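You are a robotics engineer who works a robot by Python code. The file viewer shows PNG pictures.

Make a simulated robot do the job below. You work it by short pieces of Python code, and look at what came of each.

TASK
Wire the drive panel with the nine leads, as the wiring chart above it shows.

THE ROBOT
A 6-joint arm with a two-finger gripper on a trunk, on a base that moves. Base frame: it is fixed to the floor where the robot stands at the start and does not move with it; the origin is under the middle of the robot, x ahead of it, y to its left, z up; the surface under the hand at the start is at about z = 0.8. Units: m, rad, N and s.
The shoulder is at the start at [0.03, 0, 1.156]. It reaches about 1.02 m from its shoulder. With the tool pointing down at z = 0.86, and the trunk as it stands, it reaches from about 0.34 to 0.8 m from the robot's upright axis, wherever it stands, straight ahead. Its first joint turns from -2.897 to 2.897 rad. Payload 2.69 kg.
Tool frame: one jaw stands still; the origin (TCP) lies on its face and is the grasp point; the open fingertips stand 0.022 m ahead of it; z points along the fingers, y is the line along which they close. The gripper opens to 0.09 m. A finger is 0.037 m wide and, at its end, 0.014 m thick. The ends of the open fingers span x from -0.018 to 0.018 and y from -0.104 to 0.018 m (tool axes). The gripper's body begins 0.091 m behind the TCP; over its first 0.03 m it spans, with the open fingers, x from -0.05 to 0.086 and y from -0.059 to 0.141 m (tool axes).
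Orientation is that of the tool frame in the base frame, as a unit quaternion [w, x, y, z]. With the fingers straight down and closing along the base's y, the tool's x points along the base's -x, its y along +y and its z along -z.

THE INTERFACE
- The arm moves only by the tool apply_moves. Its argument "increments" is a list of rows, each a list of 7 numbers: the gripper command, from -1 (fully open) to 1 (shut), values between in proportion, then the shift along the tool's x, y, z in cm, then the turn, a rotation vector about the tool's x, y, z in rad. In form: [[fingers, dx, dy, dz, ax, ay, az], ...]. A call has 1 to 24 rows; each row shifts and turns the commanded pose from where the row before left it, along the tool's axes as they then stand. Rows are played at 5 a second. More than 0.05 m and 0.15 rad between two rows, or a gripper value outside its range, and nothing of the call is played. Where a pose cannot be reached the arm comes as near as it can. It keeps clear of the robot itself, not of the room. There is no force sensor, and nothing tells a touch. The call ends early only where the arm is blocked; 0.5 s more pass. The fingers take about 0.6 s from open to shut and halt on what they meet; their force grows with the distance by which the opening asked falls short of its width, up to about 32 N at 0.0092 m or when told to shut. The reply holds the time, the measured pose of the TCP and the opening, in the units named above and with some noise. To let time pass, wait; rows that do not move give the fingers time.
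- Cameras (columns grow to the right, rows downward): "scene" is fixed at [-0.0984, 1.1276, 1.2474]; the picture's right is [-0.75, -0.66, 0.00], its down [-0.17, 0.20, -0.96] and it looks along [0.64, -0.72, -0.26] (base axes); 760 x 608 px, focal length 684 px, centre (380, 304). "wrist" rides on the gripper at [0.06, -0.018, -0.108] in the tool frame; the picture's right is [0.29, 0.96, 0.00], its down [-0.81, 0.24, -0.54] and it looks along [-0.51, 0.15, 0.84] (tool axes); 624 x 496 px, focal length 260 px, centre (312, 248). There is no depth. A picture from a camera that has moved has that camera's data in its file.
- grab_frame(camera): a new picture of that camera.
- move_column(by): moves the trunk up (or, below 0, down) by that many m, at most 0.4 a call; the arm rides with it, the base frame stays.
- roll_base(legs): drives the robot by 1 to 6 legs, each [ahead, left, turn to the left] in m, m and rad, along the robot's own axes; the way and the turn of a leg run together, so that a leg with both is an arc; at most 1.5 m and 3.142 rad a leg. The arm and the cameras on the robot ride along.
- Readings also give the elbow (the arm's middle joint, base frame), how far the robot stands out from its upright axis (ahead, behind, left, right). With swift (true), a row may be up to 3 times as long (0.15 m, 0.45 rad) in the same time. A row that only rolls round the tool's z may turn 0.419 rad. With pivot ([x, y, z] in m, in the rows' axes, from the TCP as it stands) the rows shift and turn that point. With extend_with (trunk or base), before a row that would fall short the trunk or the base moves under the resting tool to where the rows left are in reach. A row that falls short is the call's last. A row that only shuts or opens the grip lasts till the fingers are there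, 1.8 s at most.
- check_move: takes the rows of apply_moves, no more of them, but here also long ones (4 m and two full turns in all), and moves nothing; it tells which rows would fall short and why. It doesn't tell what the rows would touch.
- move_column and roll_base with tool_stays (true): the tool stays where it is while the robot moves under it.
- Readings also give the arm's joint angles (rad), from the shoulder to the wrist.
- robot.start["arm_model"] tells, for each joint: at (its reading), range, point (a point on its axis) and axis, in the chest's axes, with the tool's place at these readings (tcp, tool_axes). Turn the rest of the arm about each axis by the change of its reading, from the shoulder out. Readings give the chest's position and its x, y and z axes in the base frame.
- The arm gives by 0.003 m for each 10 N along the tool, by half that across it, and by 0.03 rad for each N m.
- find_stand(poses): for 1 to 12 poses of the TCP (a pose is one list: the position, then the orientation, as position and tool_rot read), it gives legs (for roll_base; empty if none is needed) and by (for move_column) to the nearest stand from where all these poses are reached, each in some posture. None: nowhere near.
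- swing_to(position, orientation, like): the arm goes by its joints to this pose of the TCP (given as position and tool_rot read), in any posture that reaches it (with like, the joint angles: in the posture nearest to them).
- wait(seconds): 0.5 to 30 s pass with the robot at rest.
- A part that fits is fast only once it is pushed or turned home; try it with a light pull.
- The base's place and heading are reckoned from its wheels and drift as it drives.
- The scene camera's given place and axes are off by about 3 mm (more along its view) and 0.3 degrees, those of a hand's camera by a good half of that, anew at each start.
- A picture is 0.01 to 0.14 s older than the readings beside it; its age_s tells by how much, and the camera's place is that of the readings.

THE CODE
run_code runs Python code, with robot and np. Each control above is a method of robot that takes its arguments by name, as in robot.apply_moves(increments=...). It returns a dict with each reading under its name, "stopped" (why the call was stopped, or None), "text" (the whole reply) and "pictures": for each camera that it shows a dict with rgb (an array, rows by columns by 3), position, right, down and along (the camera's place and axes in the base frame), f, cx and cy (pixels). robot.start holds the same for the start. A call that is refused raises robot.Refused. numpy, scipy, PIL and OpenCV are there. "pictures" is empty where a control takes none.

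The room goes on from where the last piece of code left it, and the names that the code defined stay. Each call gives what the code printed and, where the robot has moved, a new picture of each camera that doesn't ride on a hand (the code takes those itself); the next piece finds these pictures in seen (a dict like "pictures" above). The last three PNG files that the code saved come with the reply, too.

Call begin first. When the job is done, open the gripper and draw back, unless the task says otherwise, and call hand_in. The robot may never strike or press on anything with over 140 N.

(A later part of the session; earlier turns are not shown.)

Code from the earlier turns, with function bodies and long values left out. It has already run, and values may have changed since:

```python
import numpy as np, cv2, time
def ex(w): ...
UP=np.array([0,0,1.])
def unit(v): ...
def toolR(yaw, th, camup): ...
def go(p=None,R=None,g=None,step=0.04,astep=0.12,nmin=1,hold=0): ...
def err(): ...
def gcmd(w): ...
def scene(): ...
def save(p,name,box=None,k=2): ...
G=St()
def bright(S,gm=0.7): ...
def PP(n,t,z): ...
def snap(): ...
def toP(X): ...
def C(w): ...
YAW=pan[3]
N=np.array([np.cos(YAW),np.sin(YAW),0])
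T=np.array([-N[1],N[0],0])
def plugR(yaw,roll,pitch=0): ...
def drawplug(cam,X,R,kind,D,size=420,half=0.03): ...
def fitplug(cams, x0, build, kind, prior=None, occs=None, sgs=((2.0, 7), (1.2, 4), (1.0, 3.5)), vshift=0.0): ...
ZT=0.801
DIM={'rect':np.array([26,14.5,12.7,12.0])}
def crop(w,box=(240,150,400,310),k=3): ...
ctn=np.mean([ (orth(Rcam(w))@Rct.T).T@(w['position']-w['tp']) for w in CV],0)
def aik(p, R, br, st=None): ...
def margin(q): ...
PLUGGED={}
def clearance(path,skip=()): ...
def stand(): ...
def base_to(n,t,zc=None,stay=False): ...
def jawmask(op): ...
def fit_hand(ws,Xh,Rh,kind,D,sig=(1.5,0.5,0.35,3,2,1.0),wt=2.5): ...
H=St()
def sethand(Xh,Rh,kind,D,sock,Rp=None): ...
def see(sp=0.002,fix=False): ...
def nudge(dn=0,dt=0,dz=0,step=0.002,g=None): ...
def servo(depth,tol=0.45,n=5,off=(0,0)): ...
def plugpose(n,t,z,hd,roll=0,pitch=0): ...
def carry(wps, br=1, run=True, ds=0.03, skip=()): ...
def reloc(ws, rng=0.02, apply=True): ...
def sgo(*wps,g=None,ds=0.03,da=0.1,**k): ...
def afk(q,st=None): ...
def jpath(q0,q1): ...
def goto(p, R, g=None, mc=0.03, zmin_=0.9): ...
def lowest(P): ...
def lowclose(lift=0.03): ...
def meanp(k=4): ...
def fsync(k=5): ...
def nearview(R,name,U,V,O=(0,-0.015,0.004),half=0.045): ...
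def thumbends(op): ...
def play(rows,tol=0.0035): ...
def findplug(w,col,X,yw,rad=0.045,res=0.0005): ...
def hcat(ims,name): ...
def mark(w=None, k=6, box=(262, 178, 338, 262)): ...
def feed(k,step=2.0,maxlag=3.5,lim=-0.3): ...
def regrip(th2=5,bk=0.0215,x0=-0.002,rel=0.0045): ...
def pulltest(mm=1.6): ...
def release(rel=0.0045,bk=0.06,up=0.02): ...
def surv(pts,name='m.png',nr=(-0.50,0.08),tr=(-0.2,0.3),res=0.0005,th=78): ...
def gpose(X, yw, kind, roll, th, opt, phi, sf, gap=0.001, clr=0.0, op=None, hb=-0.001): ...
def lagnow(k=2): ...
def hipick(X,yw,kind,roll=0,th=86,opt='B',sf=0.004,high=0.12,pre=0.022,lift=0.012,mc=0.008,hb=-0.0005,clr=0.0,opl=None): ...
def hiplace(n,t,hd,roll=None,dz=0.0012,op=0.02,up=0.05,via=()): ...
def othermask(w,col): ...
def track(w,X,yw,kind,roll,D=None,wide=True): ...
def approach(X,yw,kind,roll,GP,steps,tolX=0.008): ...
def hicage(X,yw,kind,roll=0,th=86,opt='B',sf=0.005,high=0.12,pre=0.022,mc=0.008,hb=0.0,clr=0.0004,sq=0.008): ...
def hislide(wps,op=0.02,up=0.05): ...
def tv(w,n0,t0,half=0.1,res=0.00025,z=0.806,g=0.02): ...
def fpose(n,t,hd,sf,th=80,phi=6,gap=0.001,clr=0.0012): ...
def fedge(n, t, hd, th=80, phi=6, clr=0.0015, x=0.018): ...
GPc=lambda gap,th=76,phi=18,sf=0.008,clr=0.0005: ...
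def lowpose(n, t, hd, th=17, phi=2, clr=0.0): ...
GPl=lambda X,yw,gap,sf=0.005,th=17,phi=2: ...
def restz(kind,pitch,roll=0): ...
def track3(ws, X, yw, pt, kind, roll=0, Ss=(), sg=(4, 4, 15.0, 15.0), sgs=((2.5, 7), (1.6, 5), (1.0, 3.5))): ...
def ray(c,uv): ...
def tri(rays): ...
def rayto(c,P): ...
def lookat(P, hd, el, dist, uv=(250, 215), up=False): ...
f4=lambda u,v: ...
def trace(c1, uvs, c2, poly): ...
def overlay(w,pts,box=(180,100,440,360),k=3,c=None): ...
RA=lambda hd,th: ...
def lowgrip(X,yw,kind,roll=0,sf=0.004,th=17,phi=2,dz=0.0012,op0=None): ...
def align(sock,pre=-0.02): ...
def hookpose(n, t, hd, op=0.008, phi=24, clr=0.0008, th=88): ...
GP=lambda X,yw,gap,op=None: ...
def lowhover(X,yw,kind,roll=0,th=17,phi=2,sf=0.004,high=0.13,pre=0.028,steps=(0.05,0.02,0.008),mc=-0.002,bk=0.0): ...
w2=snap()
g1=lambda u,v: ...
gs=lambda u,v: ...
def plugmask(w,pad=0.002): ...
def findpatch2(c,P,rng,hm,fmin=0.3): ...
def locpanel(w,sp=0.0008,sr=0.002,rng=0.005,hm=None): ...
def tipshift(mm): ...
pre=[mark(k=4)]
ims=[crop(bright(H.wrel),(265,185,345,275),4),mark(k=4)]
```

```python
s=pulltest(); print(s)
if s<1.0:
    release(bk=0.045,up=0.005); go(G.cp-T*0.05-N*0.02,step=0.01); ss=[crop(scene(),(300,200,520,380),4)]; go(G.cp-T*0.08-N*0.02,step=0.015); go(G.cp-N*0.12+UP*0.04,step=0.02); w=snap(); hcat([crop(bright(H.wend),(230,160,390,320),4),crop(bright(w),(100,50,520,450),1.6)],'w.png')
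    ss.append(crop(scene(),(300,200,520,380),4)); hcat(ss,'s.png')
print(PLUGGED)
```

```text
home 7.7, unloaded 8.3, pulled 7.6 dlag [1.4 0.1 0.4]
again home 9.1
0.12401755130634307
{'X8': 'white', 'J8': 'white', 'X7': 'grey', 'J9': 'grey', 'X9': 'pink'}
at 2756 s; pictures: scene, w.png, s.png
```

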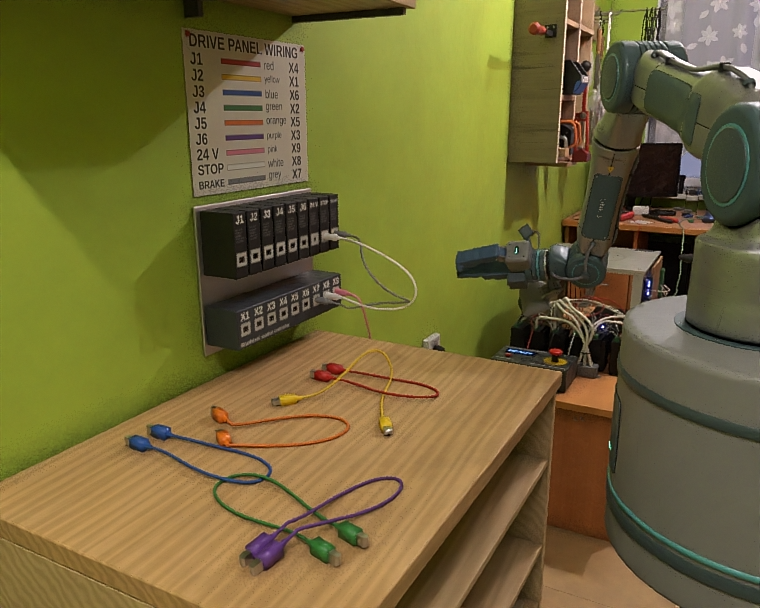

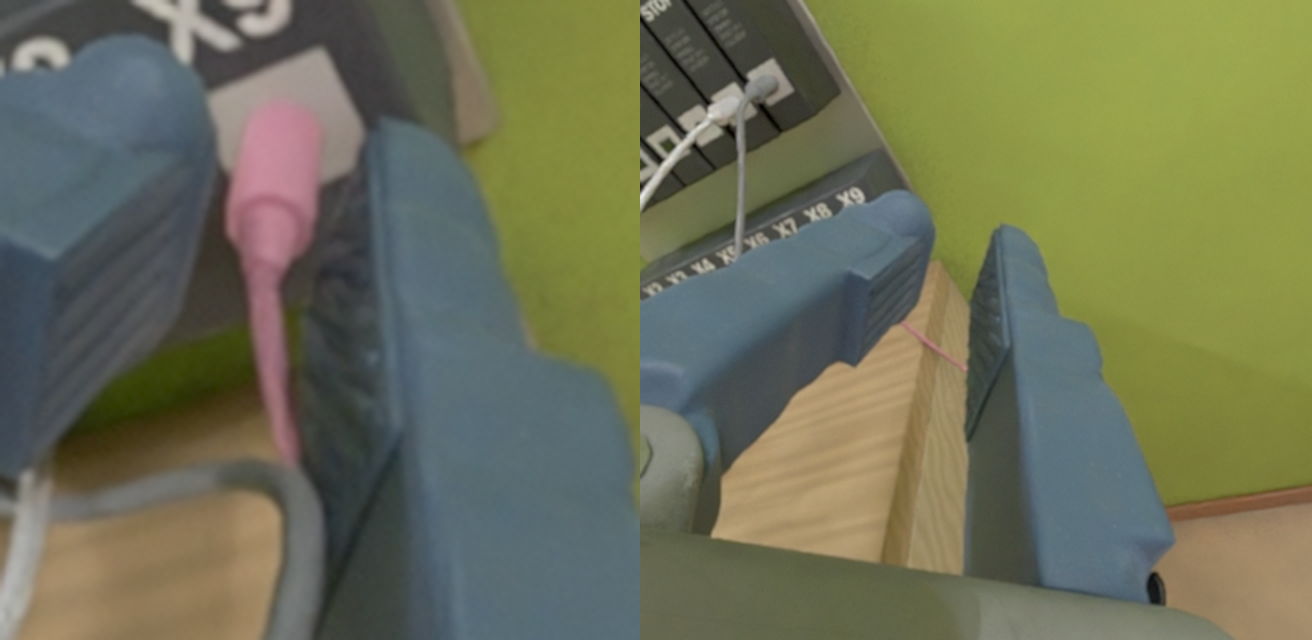

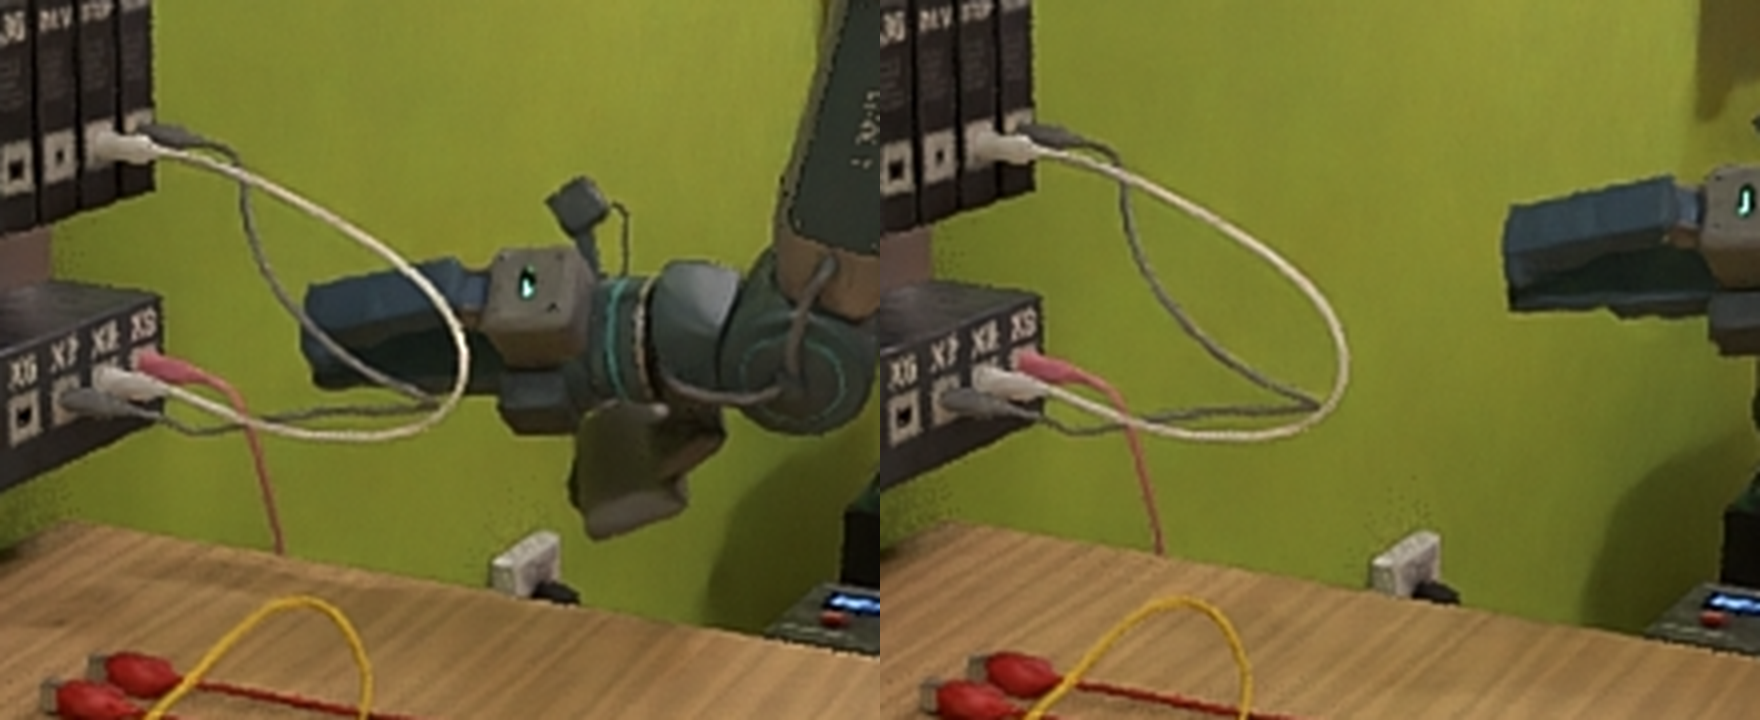

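```python
go(G.cp-N*0.08+UP*0.12,step=0.03); fsync()
goto(PP(-0.36,0.15,1.08),toolR(YAW,np.radians(80),False),g=-1)
base_to(-0.785,-0.32,1.05); print(stand())
ws=[]
for n,t,z,hd in ((-0.30,0.02,1.0,0),(-0.32,-0.05,1.02,15)):
    goto(PP(n,t,z),toolR(YAW+np.radians(hd),np.radians(55),False)); ws.append(snap())
reloc(ws); save(ws[0],'w.png',k=1.5)
```

```text
resync [-0.8  0.5 -0.2] [-3.7  1.3  2.1]
[-0.7827 -0.3168  1.0543]
drift mm [ 0.9 -4.8] mrad 3.5 [22, 23] [-0.   0.  -0.1 -1.7 -0.2  0.1  0.  -0.   0.1  0.  -0.8  0.1]
at 2779 s; pictures: scene, w.png
```

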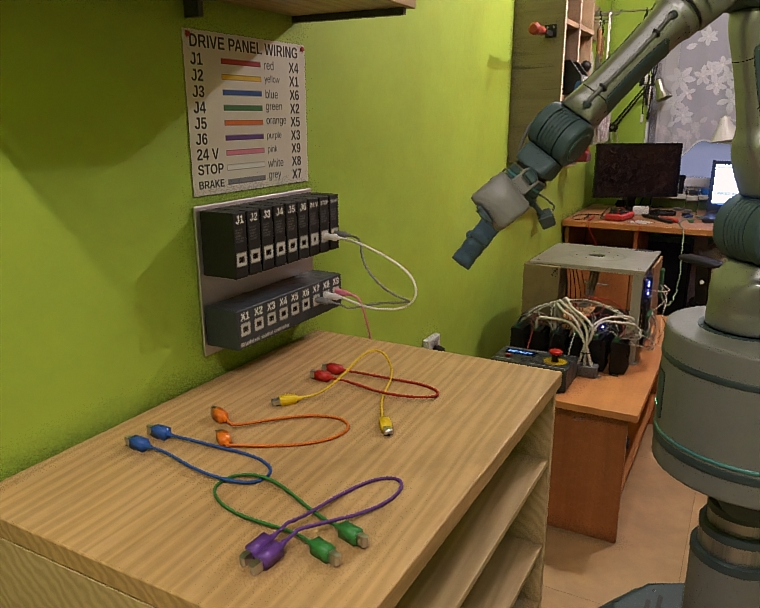

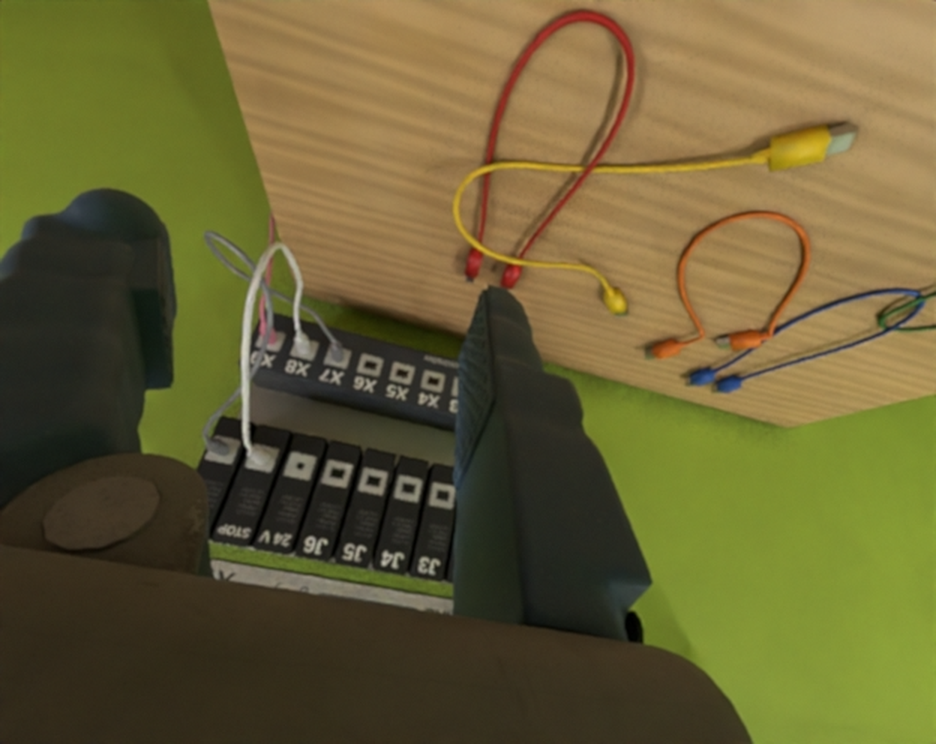

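```python
RB=lambda hd,th:toolR(YAW+np.radians(hd),np.radians(th),False)
wps=[(PP(-0.33,-0.30,1.0),RB(45,73)),(PP(-0.22,-0.33,0.85),RB(90,73)),(PP(-0.11,-0.26,0.62),RB(90,73)),(PP(-0.09,-0.18,0.52),RB(90,73))]
for zc in (0.85,0.95,1.05): print(zc,[round(float(margin(aik(p,R,1,(-0.785,-0.32,zc)))),2) for p,R in wps])
goto(*wps[0]); base_to(stand()[0],stand()[1],0.92,True); sgo(wps[1],wps[2],g=gcmd(0.06)); w1=snap(); print(err())
sgo((PP(-0.19,-0.27,0.60),RB(20,80))); w2=snap()
hcat([crop(bright(w_),(0,0,624,496),1.6) for w_ in (w1,w2)],'w.png')
```

```text
0.85 [0.72, 0.84, 0.78, 0.68]
0.95 [0.51, 0.81, 0.65, 0.61]
1.05 [0.35, 0.66, 0.58, 0.5]
meas-cmd mm [0.8 2.  1.5] mrad [-1.6  0.7 -0.1]
margin 0.15 (-0.0312, 'block/table')
Traceback (most recent call last):
  File "code332", line 5, in <module>
    sgo((PP(-0.19,-0.27,0.60),RB(20,80))); w2=snap()
    ~~~^^^^^^^^^^^^^^^^^^^^^^^^^^^^^^^^^^
  File "code225", line 7, in sgo
    return follow(chk(wps,ds=ds,da=da,quiet=True,**k),g)
                  ~~~^^^^^^^^^^^^^^^^^^^^^^^^^^^^^^^^
  File "code225", line 4, in chk
    if m<mm or cl[0]<mc: raise RuntimeError('path not safe')
                         ^^^^^^^^^^^^^^^^^^^^^^^^^^^^^^^^^^^
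RuntimeError: path not safe
at 2787 s; pictures: scene
```

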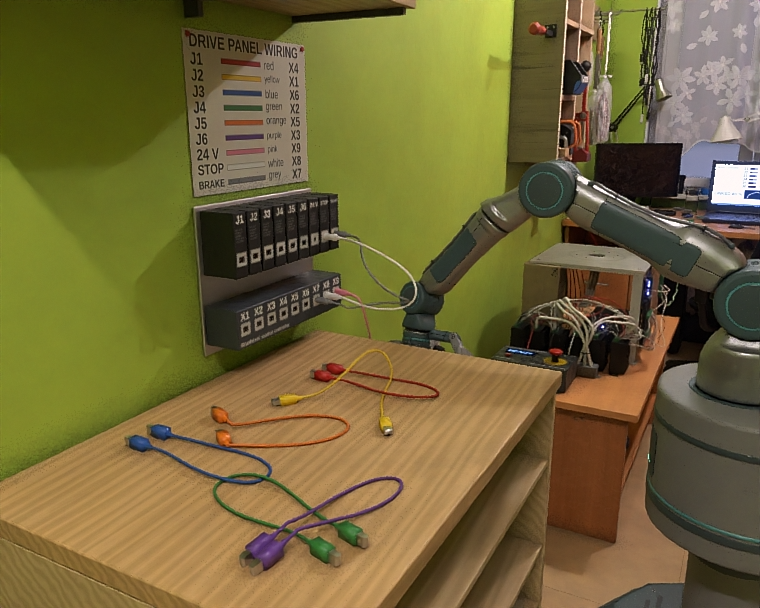

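```python
sgo((PP(-0.17,-0.26,0.56),RB(62,78))); w2=snap()
hcat([crop(bright(w_),(0,0,624,496),1.6) for w_ in (w1,w2)],'w.png')
```

```text
at 2789 s; pictures: scene, w.png
```

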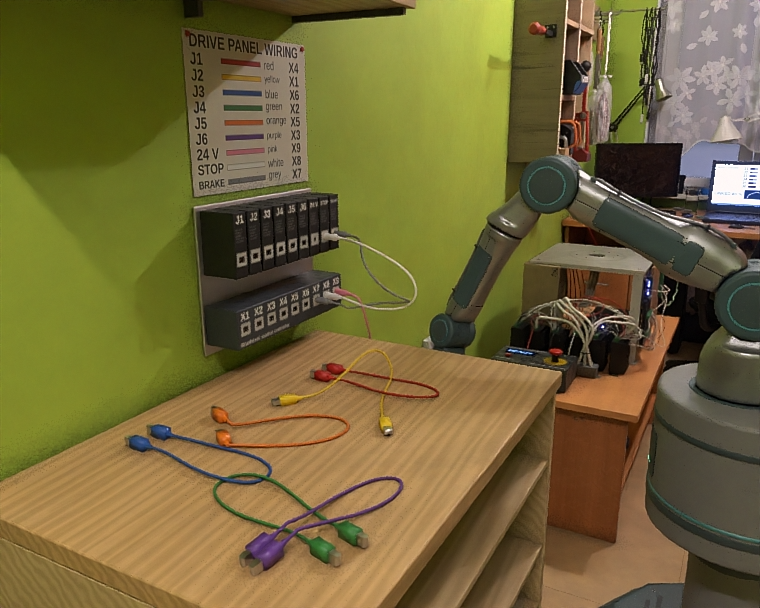

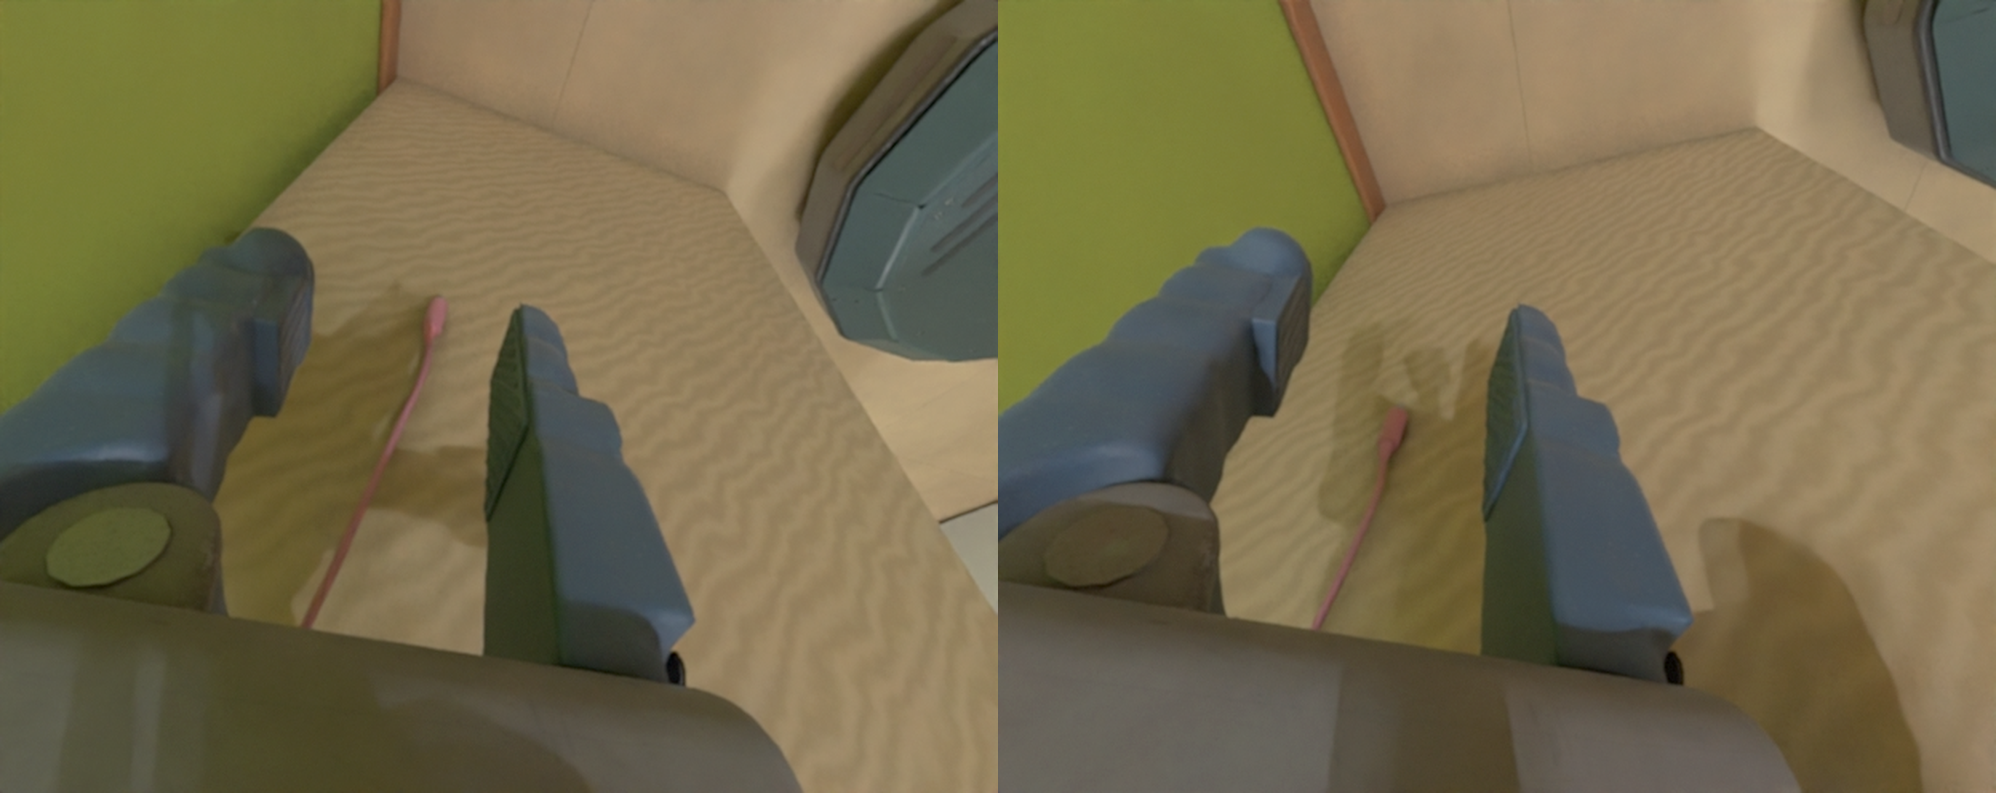

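```python
c1,c2=C(w1),C(w2); h=lambda u,v:(u/1.6,v/1.6)
Xs,r=tri([ray(c1,h(438,305)),ray(c2,h(401,416))]); Xn,r2=tri([ray(c1,h(431,345)),ray(c2,h(388,460))]); print(toP(Xs),r,toP(Xn),r2)
for c,uvs in ((c1,((398,80),(727,190))),(c2,((388,207),(757,127)))):
    for uv in uvs: o,d=ray(c,h(*uv)); print(toP(o-d*o[2]/d[2]))
def fitair(ws,X,R,kind,sg=(4,4,4,12,12),sgs=((2.5,7),(1.6,5),(1.0,3.5)),roll=0):
    D=DIM[kind]; c0=X-R[:,0]*0.013; sg=np.array(list(sg)+([roll] if roll else []),float)
    def b(v):
        dR=ex(R@np.r_[v[5] if roll else 0,v[3:5]]/100); return c0+v[:3]/1000+dR@(X-c0),dR@R,D
    cams=[C(w) for w in ws]; xx,cs,rms,_=fitplug(cams,np.zeros(len(sg)),b,kind,prior=lambda v:np.repeat(v/sg,9)*0.5,occs=[jawmask(w['open'])|othermask(w,H.col) for w in ws],sgs=sgs)
    X_,R_,_=b(xx); a=R_[:,0]; print(toP(X_),'axis',np.round([a@N,a@T,a[2]],3),'rms %.2f'%rms); return X_,R_,[drawplug(c,X_,R_,kind,D) for c in cams]
Rp=np.stack([-UP,np.cross(-T,-UP),-T],1); ws=[]
for d,hd in ((np.array([0.0,-0.05,0.02]),90),(np.array([-0.035,-0.06,0.0]),68),(np.array([0.02,-0.055,0.0]),115)):
    sgo((Xs+N*d[0]+T*d[1]+UP*d[2],RB(hd,75)),g=gcmd(0.075)); ws.append(snap())
Xp,Rp,ims=fitair(ws,Xs,Rp,'round'); hcat(ims,'f.png'); hcat([crop(bright(w_),(130,120,380,400),2.5) for w_ in ws],'w.png')
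```

```text
[-0.0793 -0.1653  0.479 ] [0.3, 0.3] [-0.0817 -0.1657  0.5171] [1.5, 1.5]
[ 0.0643 -0.1532 -0.    ]
[-0.4597 -0.1649  0.    ]
[ 0.0684 -0.1547  0.    ]
[-0.456 -0.161 -0.   ]
margin 0.36 (-0.0076, 'block/table')
Traceback (most recent call last):
  File "code334", line 13, in <module>
    sgo((Xs+N*d[0]+T*d[1]+UP*d[2],RB(hd,75)),g=gcmd(0.075)); ws.append(snap())
    ~~~^^^^^^^^^^^^^^^^^^^^^^^^^^^^^^^^^^^^^^^^^^^^^^^^^^^^
  File "code225", line 7, in sgo
    return follow(chk(wps,ds=ds,da=da,quiet=True,**k),g)
                  ~~~^^^^^^^^^^^^^^^^^^^^^^^^^^^^^^^^
  File "code225", line 4, in chk
    if m<mm or cl[0]<mc: raise RuntimeError('path not safe')
                         ^^^^^^^^^^^^^^^^^^^^^^^^^^^^^^^^^^^
RuntimeError: path not safe
at 2791 s; pictures: scene
```

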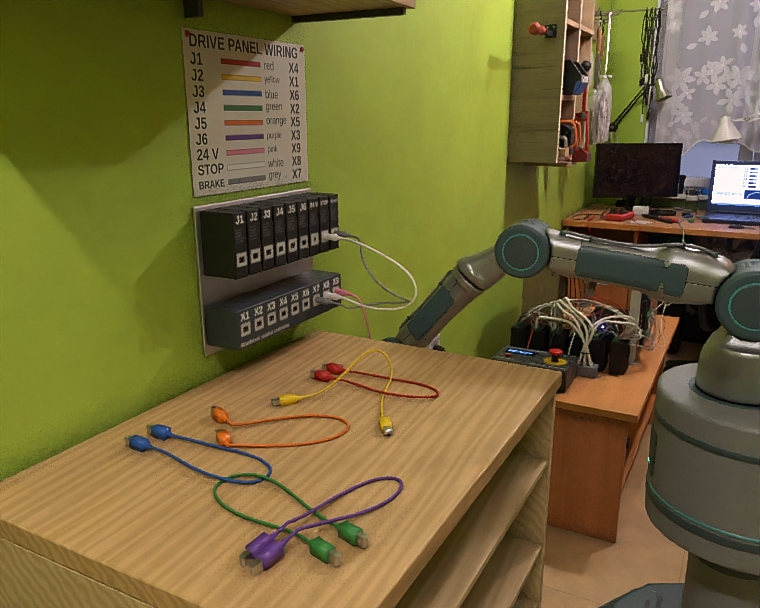

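```python
for d,hd in ((np.array([0.025,-0.055,0.0]),118),(np.array([-0.02,-0.045,-0.015]),92)):
    sgo((Xs+N*d[0]+T*d[1]+UP*d[2],RB(hd,75)),g=gcmd(0.06)); ws.append(snap())
Xp,Rp,ims=fitair(ws,Xs,Rp,'round'); hcat(ims,'f.png'); hcat([crop(bright(w_),(130,120,380,400),2.5) for w_ in ws],'w.png')
```

```text
[-0.0812 -0.1649  0.4789] axis [-0.039  0.062 -0.997] rms 0.24
at 2794 s; pictures: scene, f.png, w.png
```

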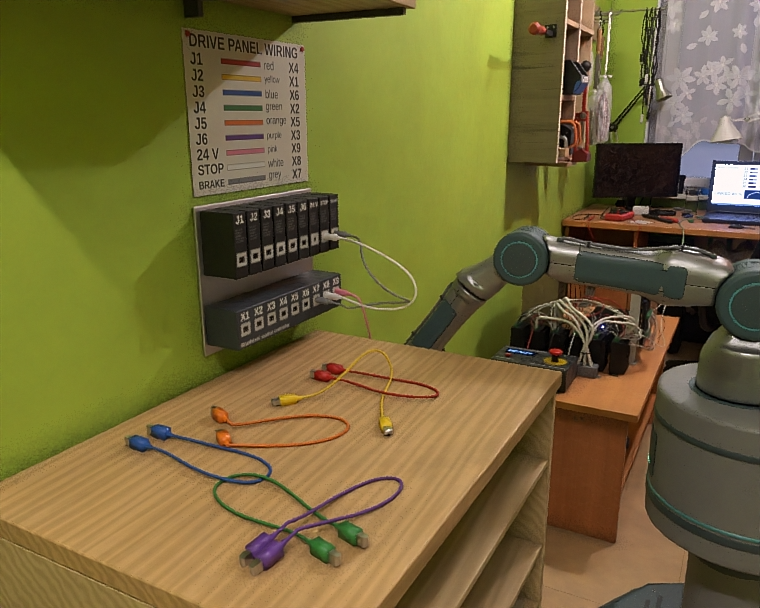

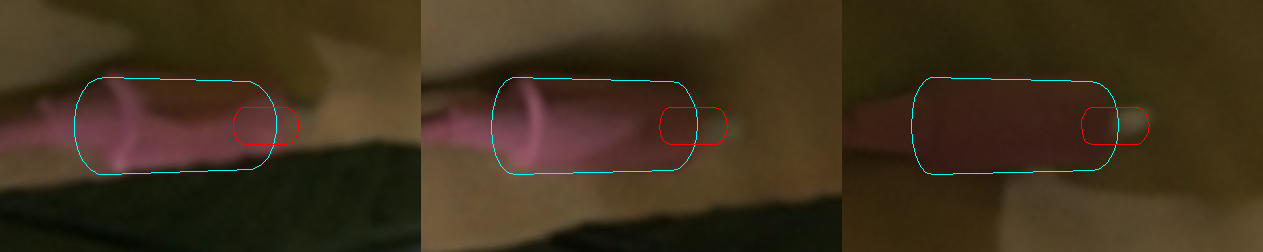

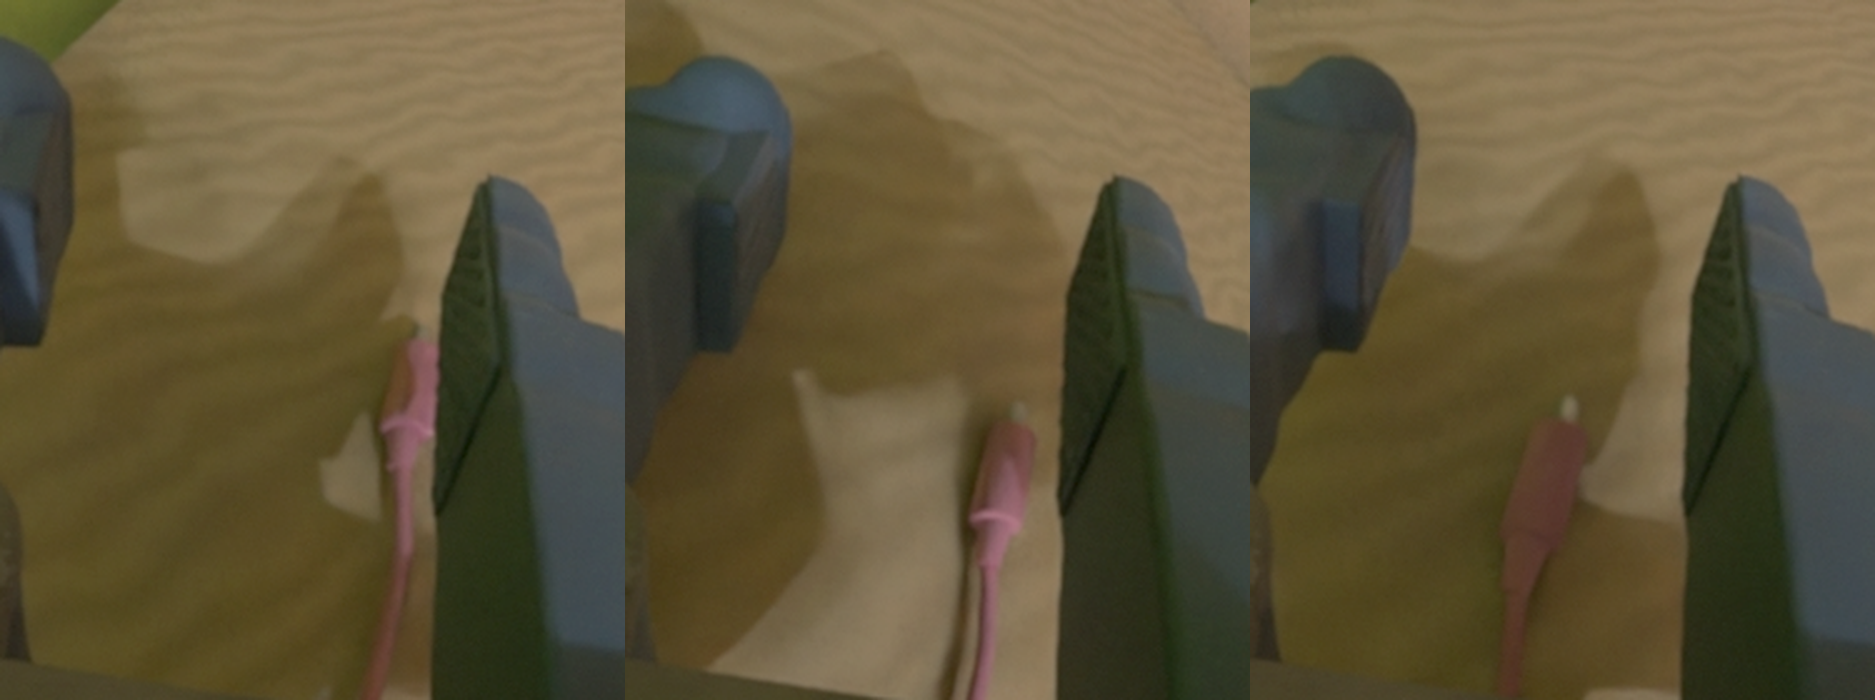

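```python
Rp=np.stack([-UP,np.cross(-T,-UP),-T],1); X0=np.array([0,0,ZT+0.0065])
def sidepose(Xp,gap,sf=0.0045,th=17,phi=2.5):
    p0,R0,_=gpose(X0,0.0,'round',0,th,'A',phi,sf,gap,0.0); return Xp+Rp@(p0-X0),Rp@R0
Xp=PP(-0.081,-0.165,0.478); p,R=sidepose(Xp,0.005); print(clearance([(p,R)],('finger','thumb')),margin(aik(p,R,1)))
go(p-T*0.015,R,g=gcmd(0.026),step=0.01,hold=1); lg=lagnow(3); print('lag',lg@N*1000,lg@T*1000,lg[2]*1000); ims=[]
for d in (0.008,0.004,0.001):
    go(p-T*d-lg,step=0.003); m,o=meanp(3); e=(m-p)*1000; print(d,'at %.1f %.1f %.1f'%(e@N,e@T,e[2])); w=snap(); ims.append(crop(bright(w,0.55),(240,160,360,290),5))
hcat(ims,'w.png'); X2,R2,im=fitair([w],Xp,Rp,'round',sg=(2,2,2,8,8),sgs=((1.6,5),(1.0,3.5))); hcat(im,'f.png')
```

```text
(0.005, 'block/table') 0.6129269839087639
lag -0.721836713047165 2.2438320522343163 2.431938017137314
0.008 at 1.6 -7.0 0.9
0.004 at 2.2 -4.8 0.2
0.001 at 2.4 -1.4 1.0
[-0.0807 -0.1654  0.4778] axis [-0.006 -0.024 -1.   ] rms 0.08
at 2803 s; pictures: scene, w.png, f.png
```

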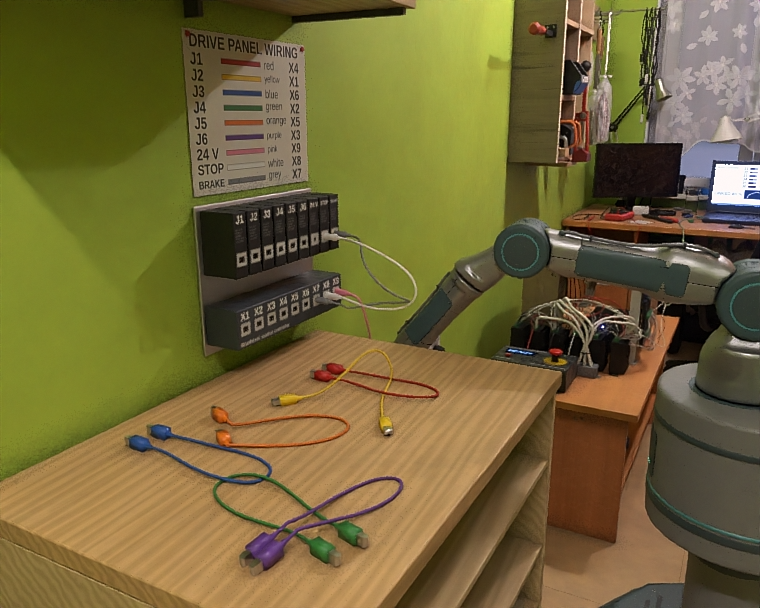

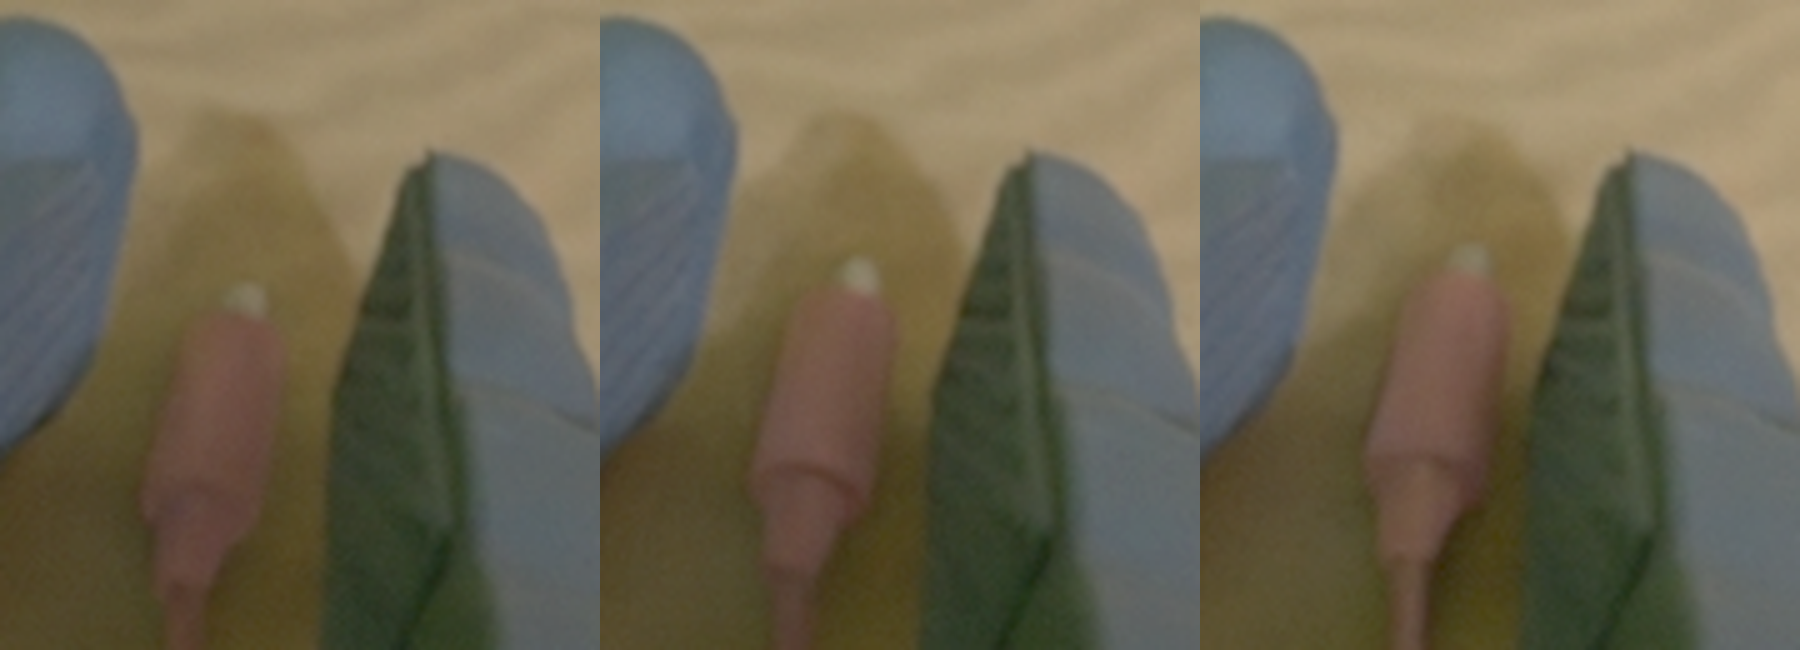

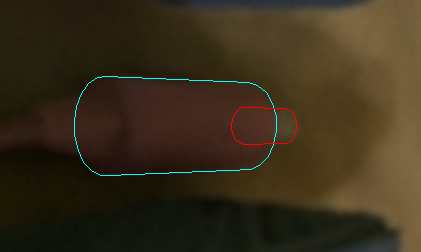

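```python
ims=[]; go(G.cp+N*0.0012,g=gcmd(0.019)); 
for i in range(3):
    go(G.cp+T*0.0015); m,o=meanp(4); e=(m-p)*1000; print('at %.1f %.1f %.1f'%(e@N,e@T,e[2]),'lag t %.1f'%((m-G.cp)@T*1000)); w=snap(); ims.append(crop(bright(w,0.55),(240,160,360,290),5))
    if (m-G.cp-lg)@T<-0.0022: break
hcat(ims,'w.png')
```

```text
at 3.7 -1.1 -0.1 lag t 0.7
at 3.7 -1.0 -0.1 lag t -0.8
at 2807 s; pictures: scene, w.png
```

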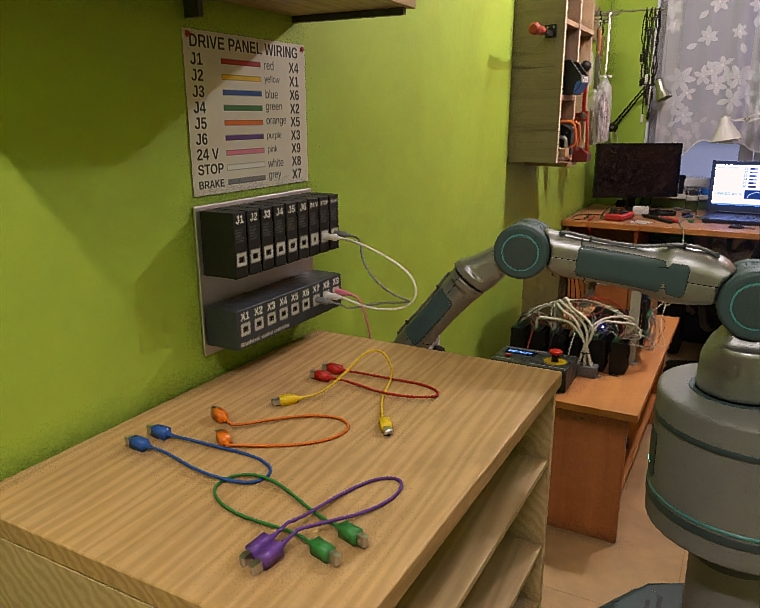

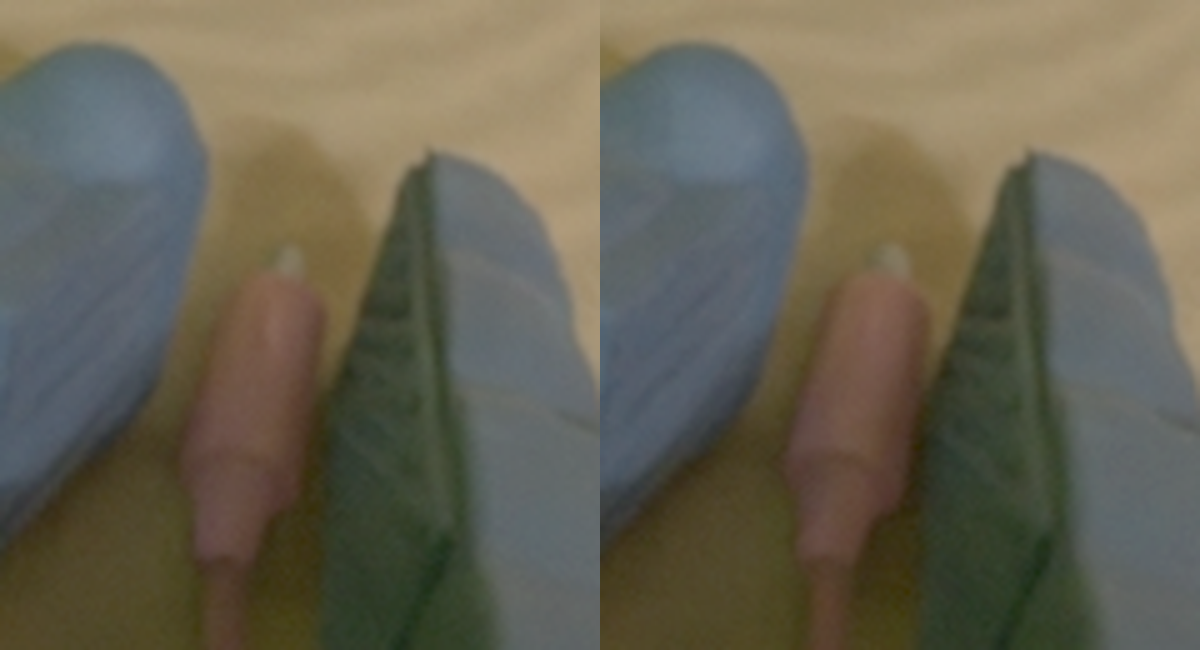

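```python
go(G.cp-T*0.0015); w0=snap(); ops=[]
for op in (0.014,0.0105): go(g=gcmd(op),hold=2); ops.append(G.open)
go(g=1,hold=3); ops.append(G.open); wg=snap(); go(G.cp-T*0.02+UP*0.01,step=0.005); w1=snap(); ops.append(G.open); print(ops)
hcat([crop(bright(w_,0.55),(240,160,360,290),5) for w_ in (w0,wg,w1)],'w.png')
```

```text
[0.0135, 0.0118, 0.0111, 0.0111]
at 2812 s; pictures: scene, w.png
```

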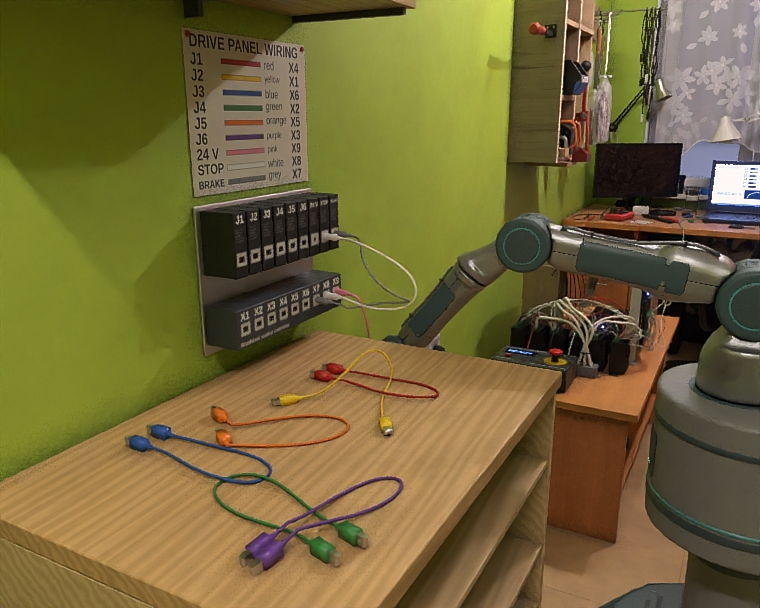

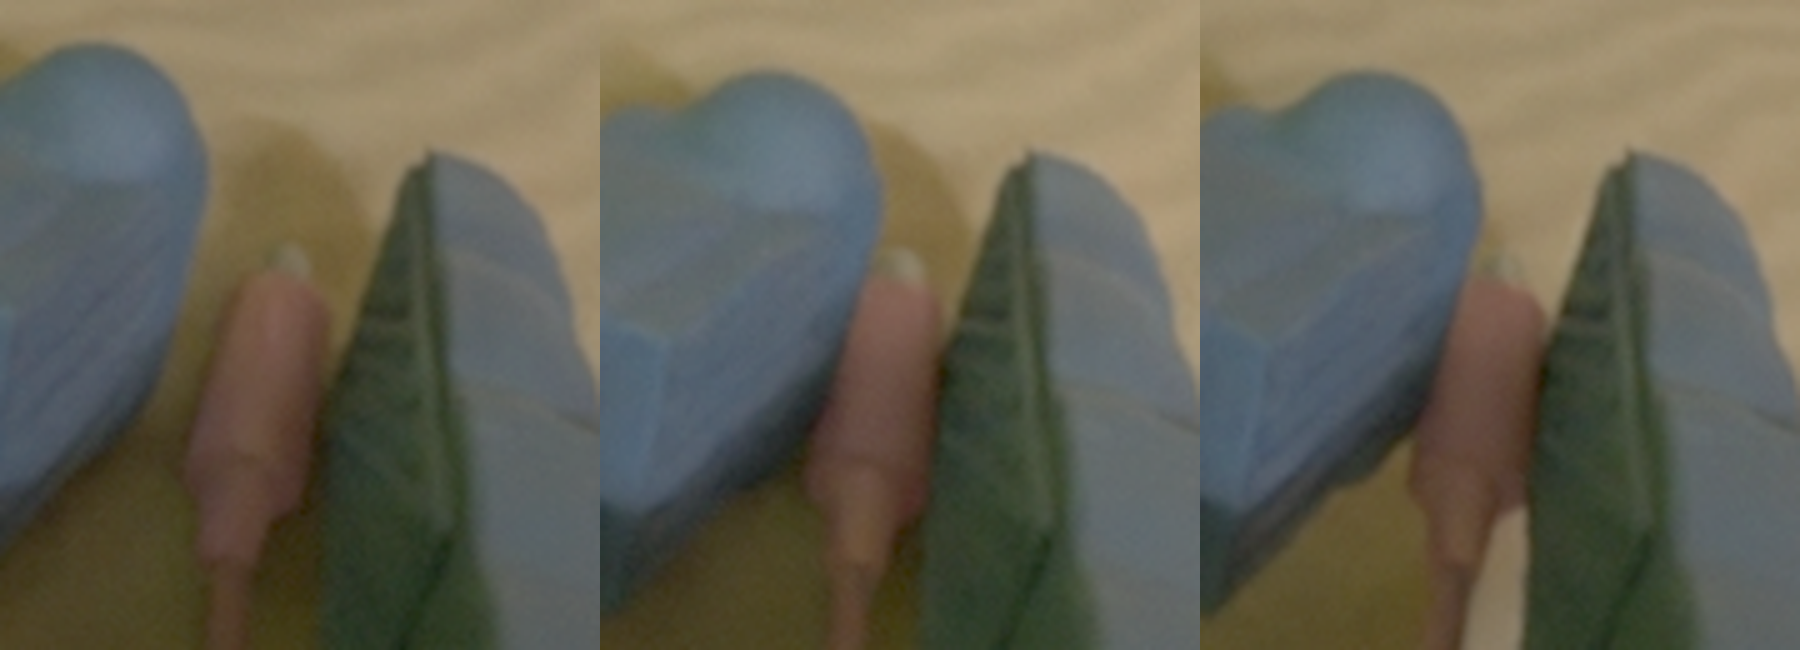

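```python
p0,R0,_=gpose(X0,0.0,'round',0,17,'A',2.5,0.0055,0.0,0.0); H.X=R0.T@(X0-p0); H.X[1]=-0.0062; H.R=R0.T; H.kind='round'; H.D=DIM['round']; H.Wd=0.013; print(H.X*1000)
wps=[(-0.12,-0.30,0.56,-90,0,-85),(-0.18,-0.42,0.72,-90,0,-65),(-0.22,-0.42,0.90,-75,0,-45),(-0.28,-0.30,1.02,-45,0,-25),(-0.28,-0.15,1.05,-15,0,-5),(-0.20,-0.05,1.05,0,0,0),(-0.03,-0.072,1.0146,0,0,0)]
for zc in (0.92,1.0,1.1): print(zc,[round(float(margin(aik(*plugpose(w_[0],w_[1],w_[2],w_[3],w_[4],w_[5]),1,(-0.785,-0.32,zc)))),2) for w_ in wps])
carry(wps[:3],skip=('finger','thumb'),ds=0.015); print(G.open); w1=snap(); save(bright(w1),'w.png',k=1.5)
```

```text
[-6.7958 -6.2    23.8295]
0.92 [0.62, 0.7, 0.77, 0.5, 0.32, 0.48, 0.43]
1.0 [0.55, 0.56, 0.68, 0.36, 0.2, 0.38, 0.52]
1.1 [0.51, 0.42, 0.58, 0.25, 0.12, 0.32, 0.42]
margin 0.59 (0.0268, 'block/table')
0.0111
at 2821 s; pictures: scene, w.png
```

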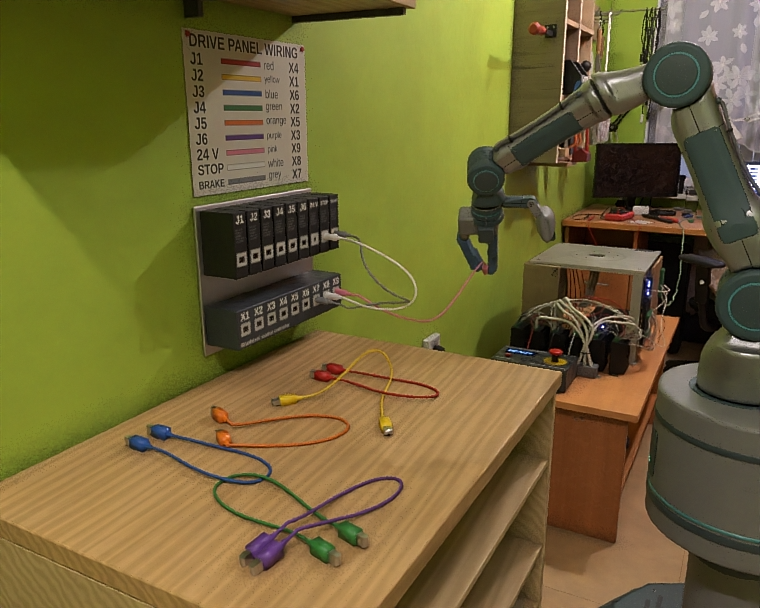

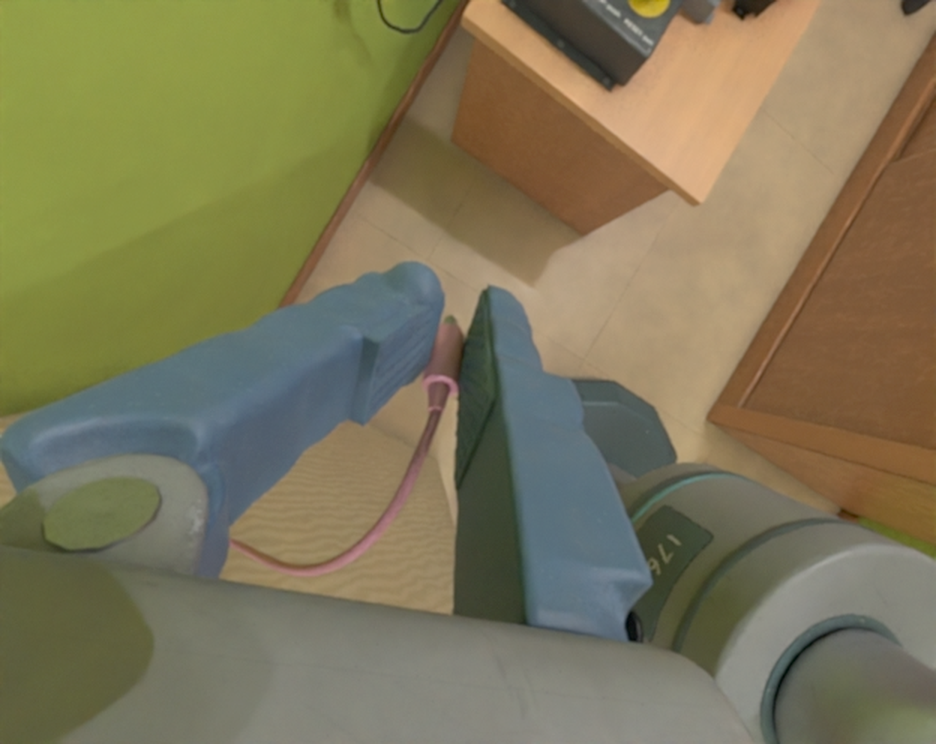

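```python
ss=[]
for wp in wps[3:6]+[(-0.08,-0.06,1.03,0,0,0)]: carry([wp],skip=('finger','thumb'),ds=0.012); print(G.open); ss.append(crop(scene(),(300,150,560,350),1.9))
hcat(ss,'s.png'); w2=snap()
Xh,Rh,x,im=fit_hand([w1,w2],H.X,H.R,'round',DIM['round'],sig=(1.5,0.5,0.6,3,2,1.5)); print(x.round(1),(Xh*1000).round(1),Rh[:,0])
sethand(Xh,Rh,'round',DIM['round'],'J7',plugR(YAW,0)); H.col='pink'; print(see(0.004,True)); hcat([crop(bright(w2),(240,160,360,290),4)]+im,'w.png')
```

```text
margin 0.46 (0.1977, 'wrist/shelf')
0.0111
margin 0.29 (0.2218, 'cam/shelf')
0.0111
margin 0.29 (0.2356, 'cam/shelf')
0.0111
margin 0.45 (0.1514, 'block/J9')
0.0111
[-1.1  0.3  0.2 -0.  -0.8 -0.3] [-7.4 -6.  22.9] [ 0.2893 -0.0082  0.9572]
tip [-71.5  14.3  16.2] lag [-0.9  1.3  0.8] rot [-8. -3.  2.] k 20 rms 0.09 open 0.0111
at 2834 s; pictures: scene, s.png, w.png
```

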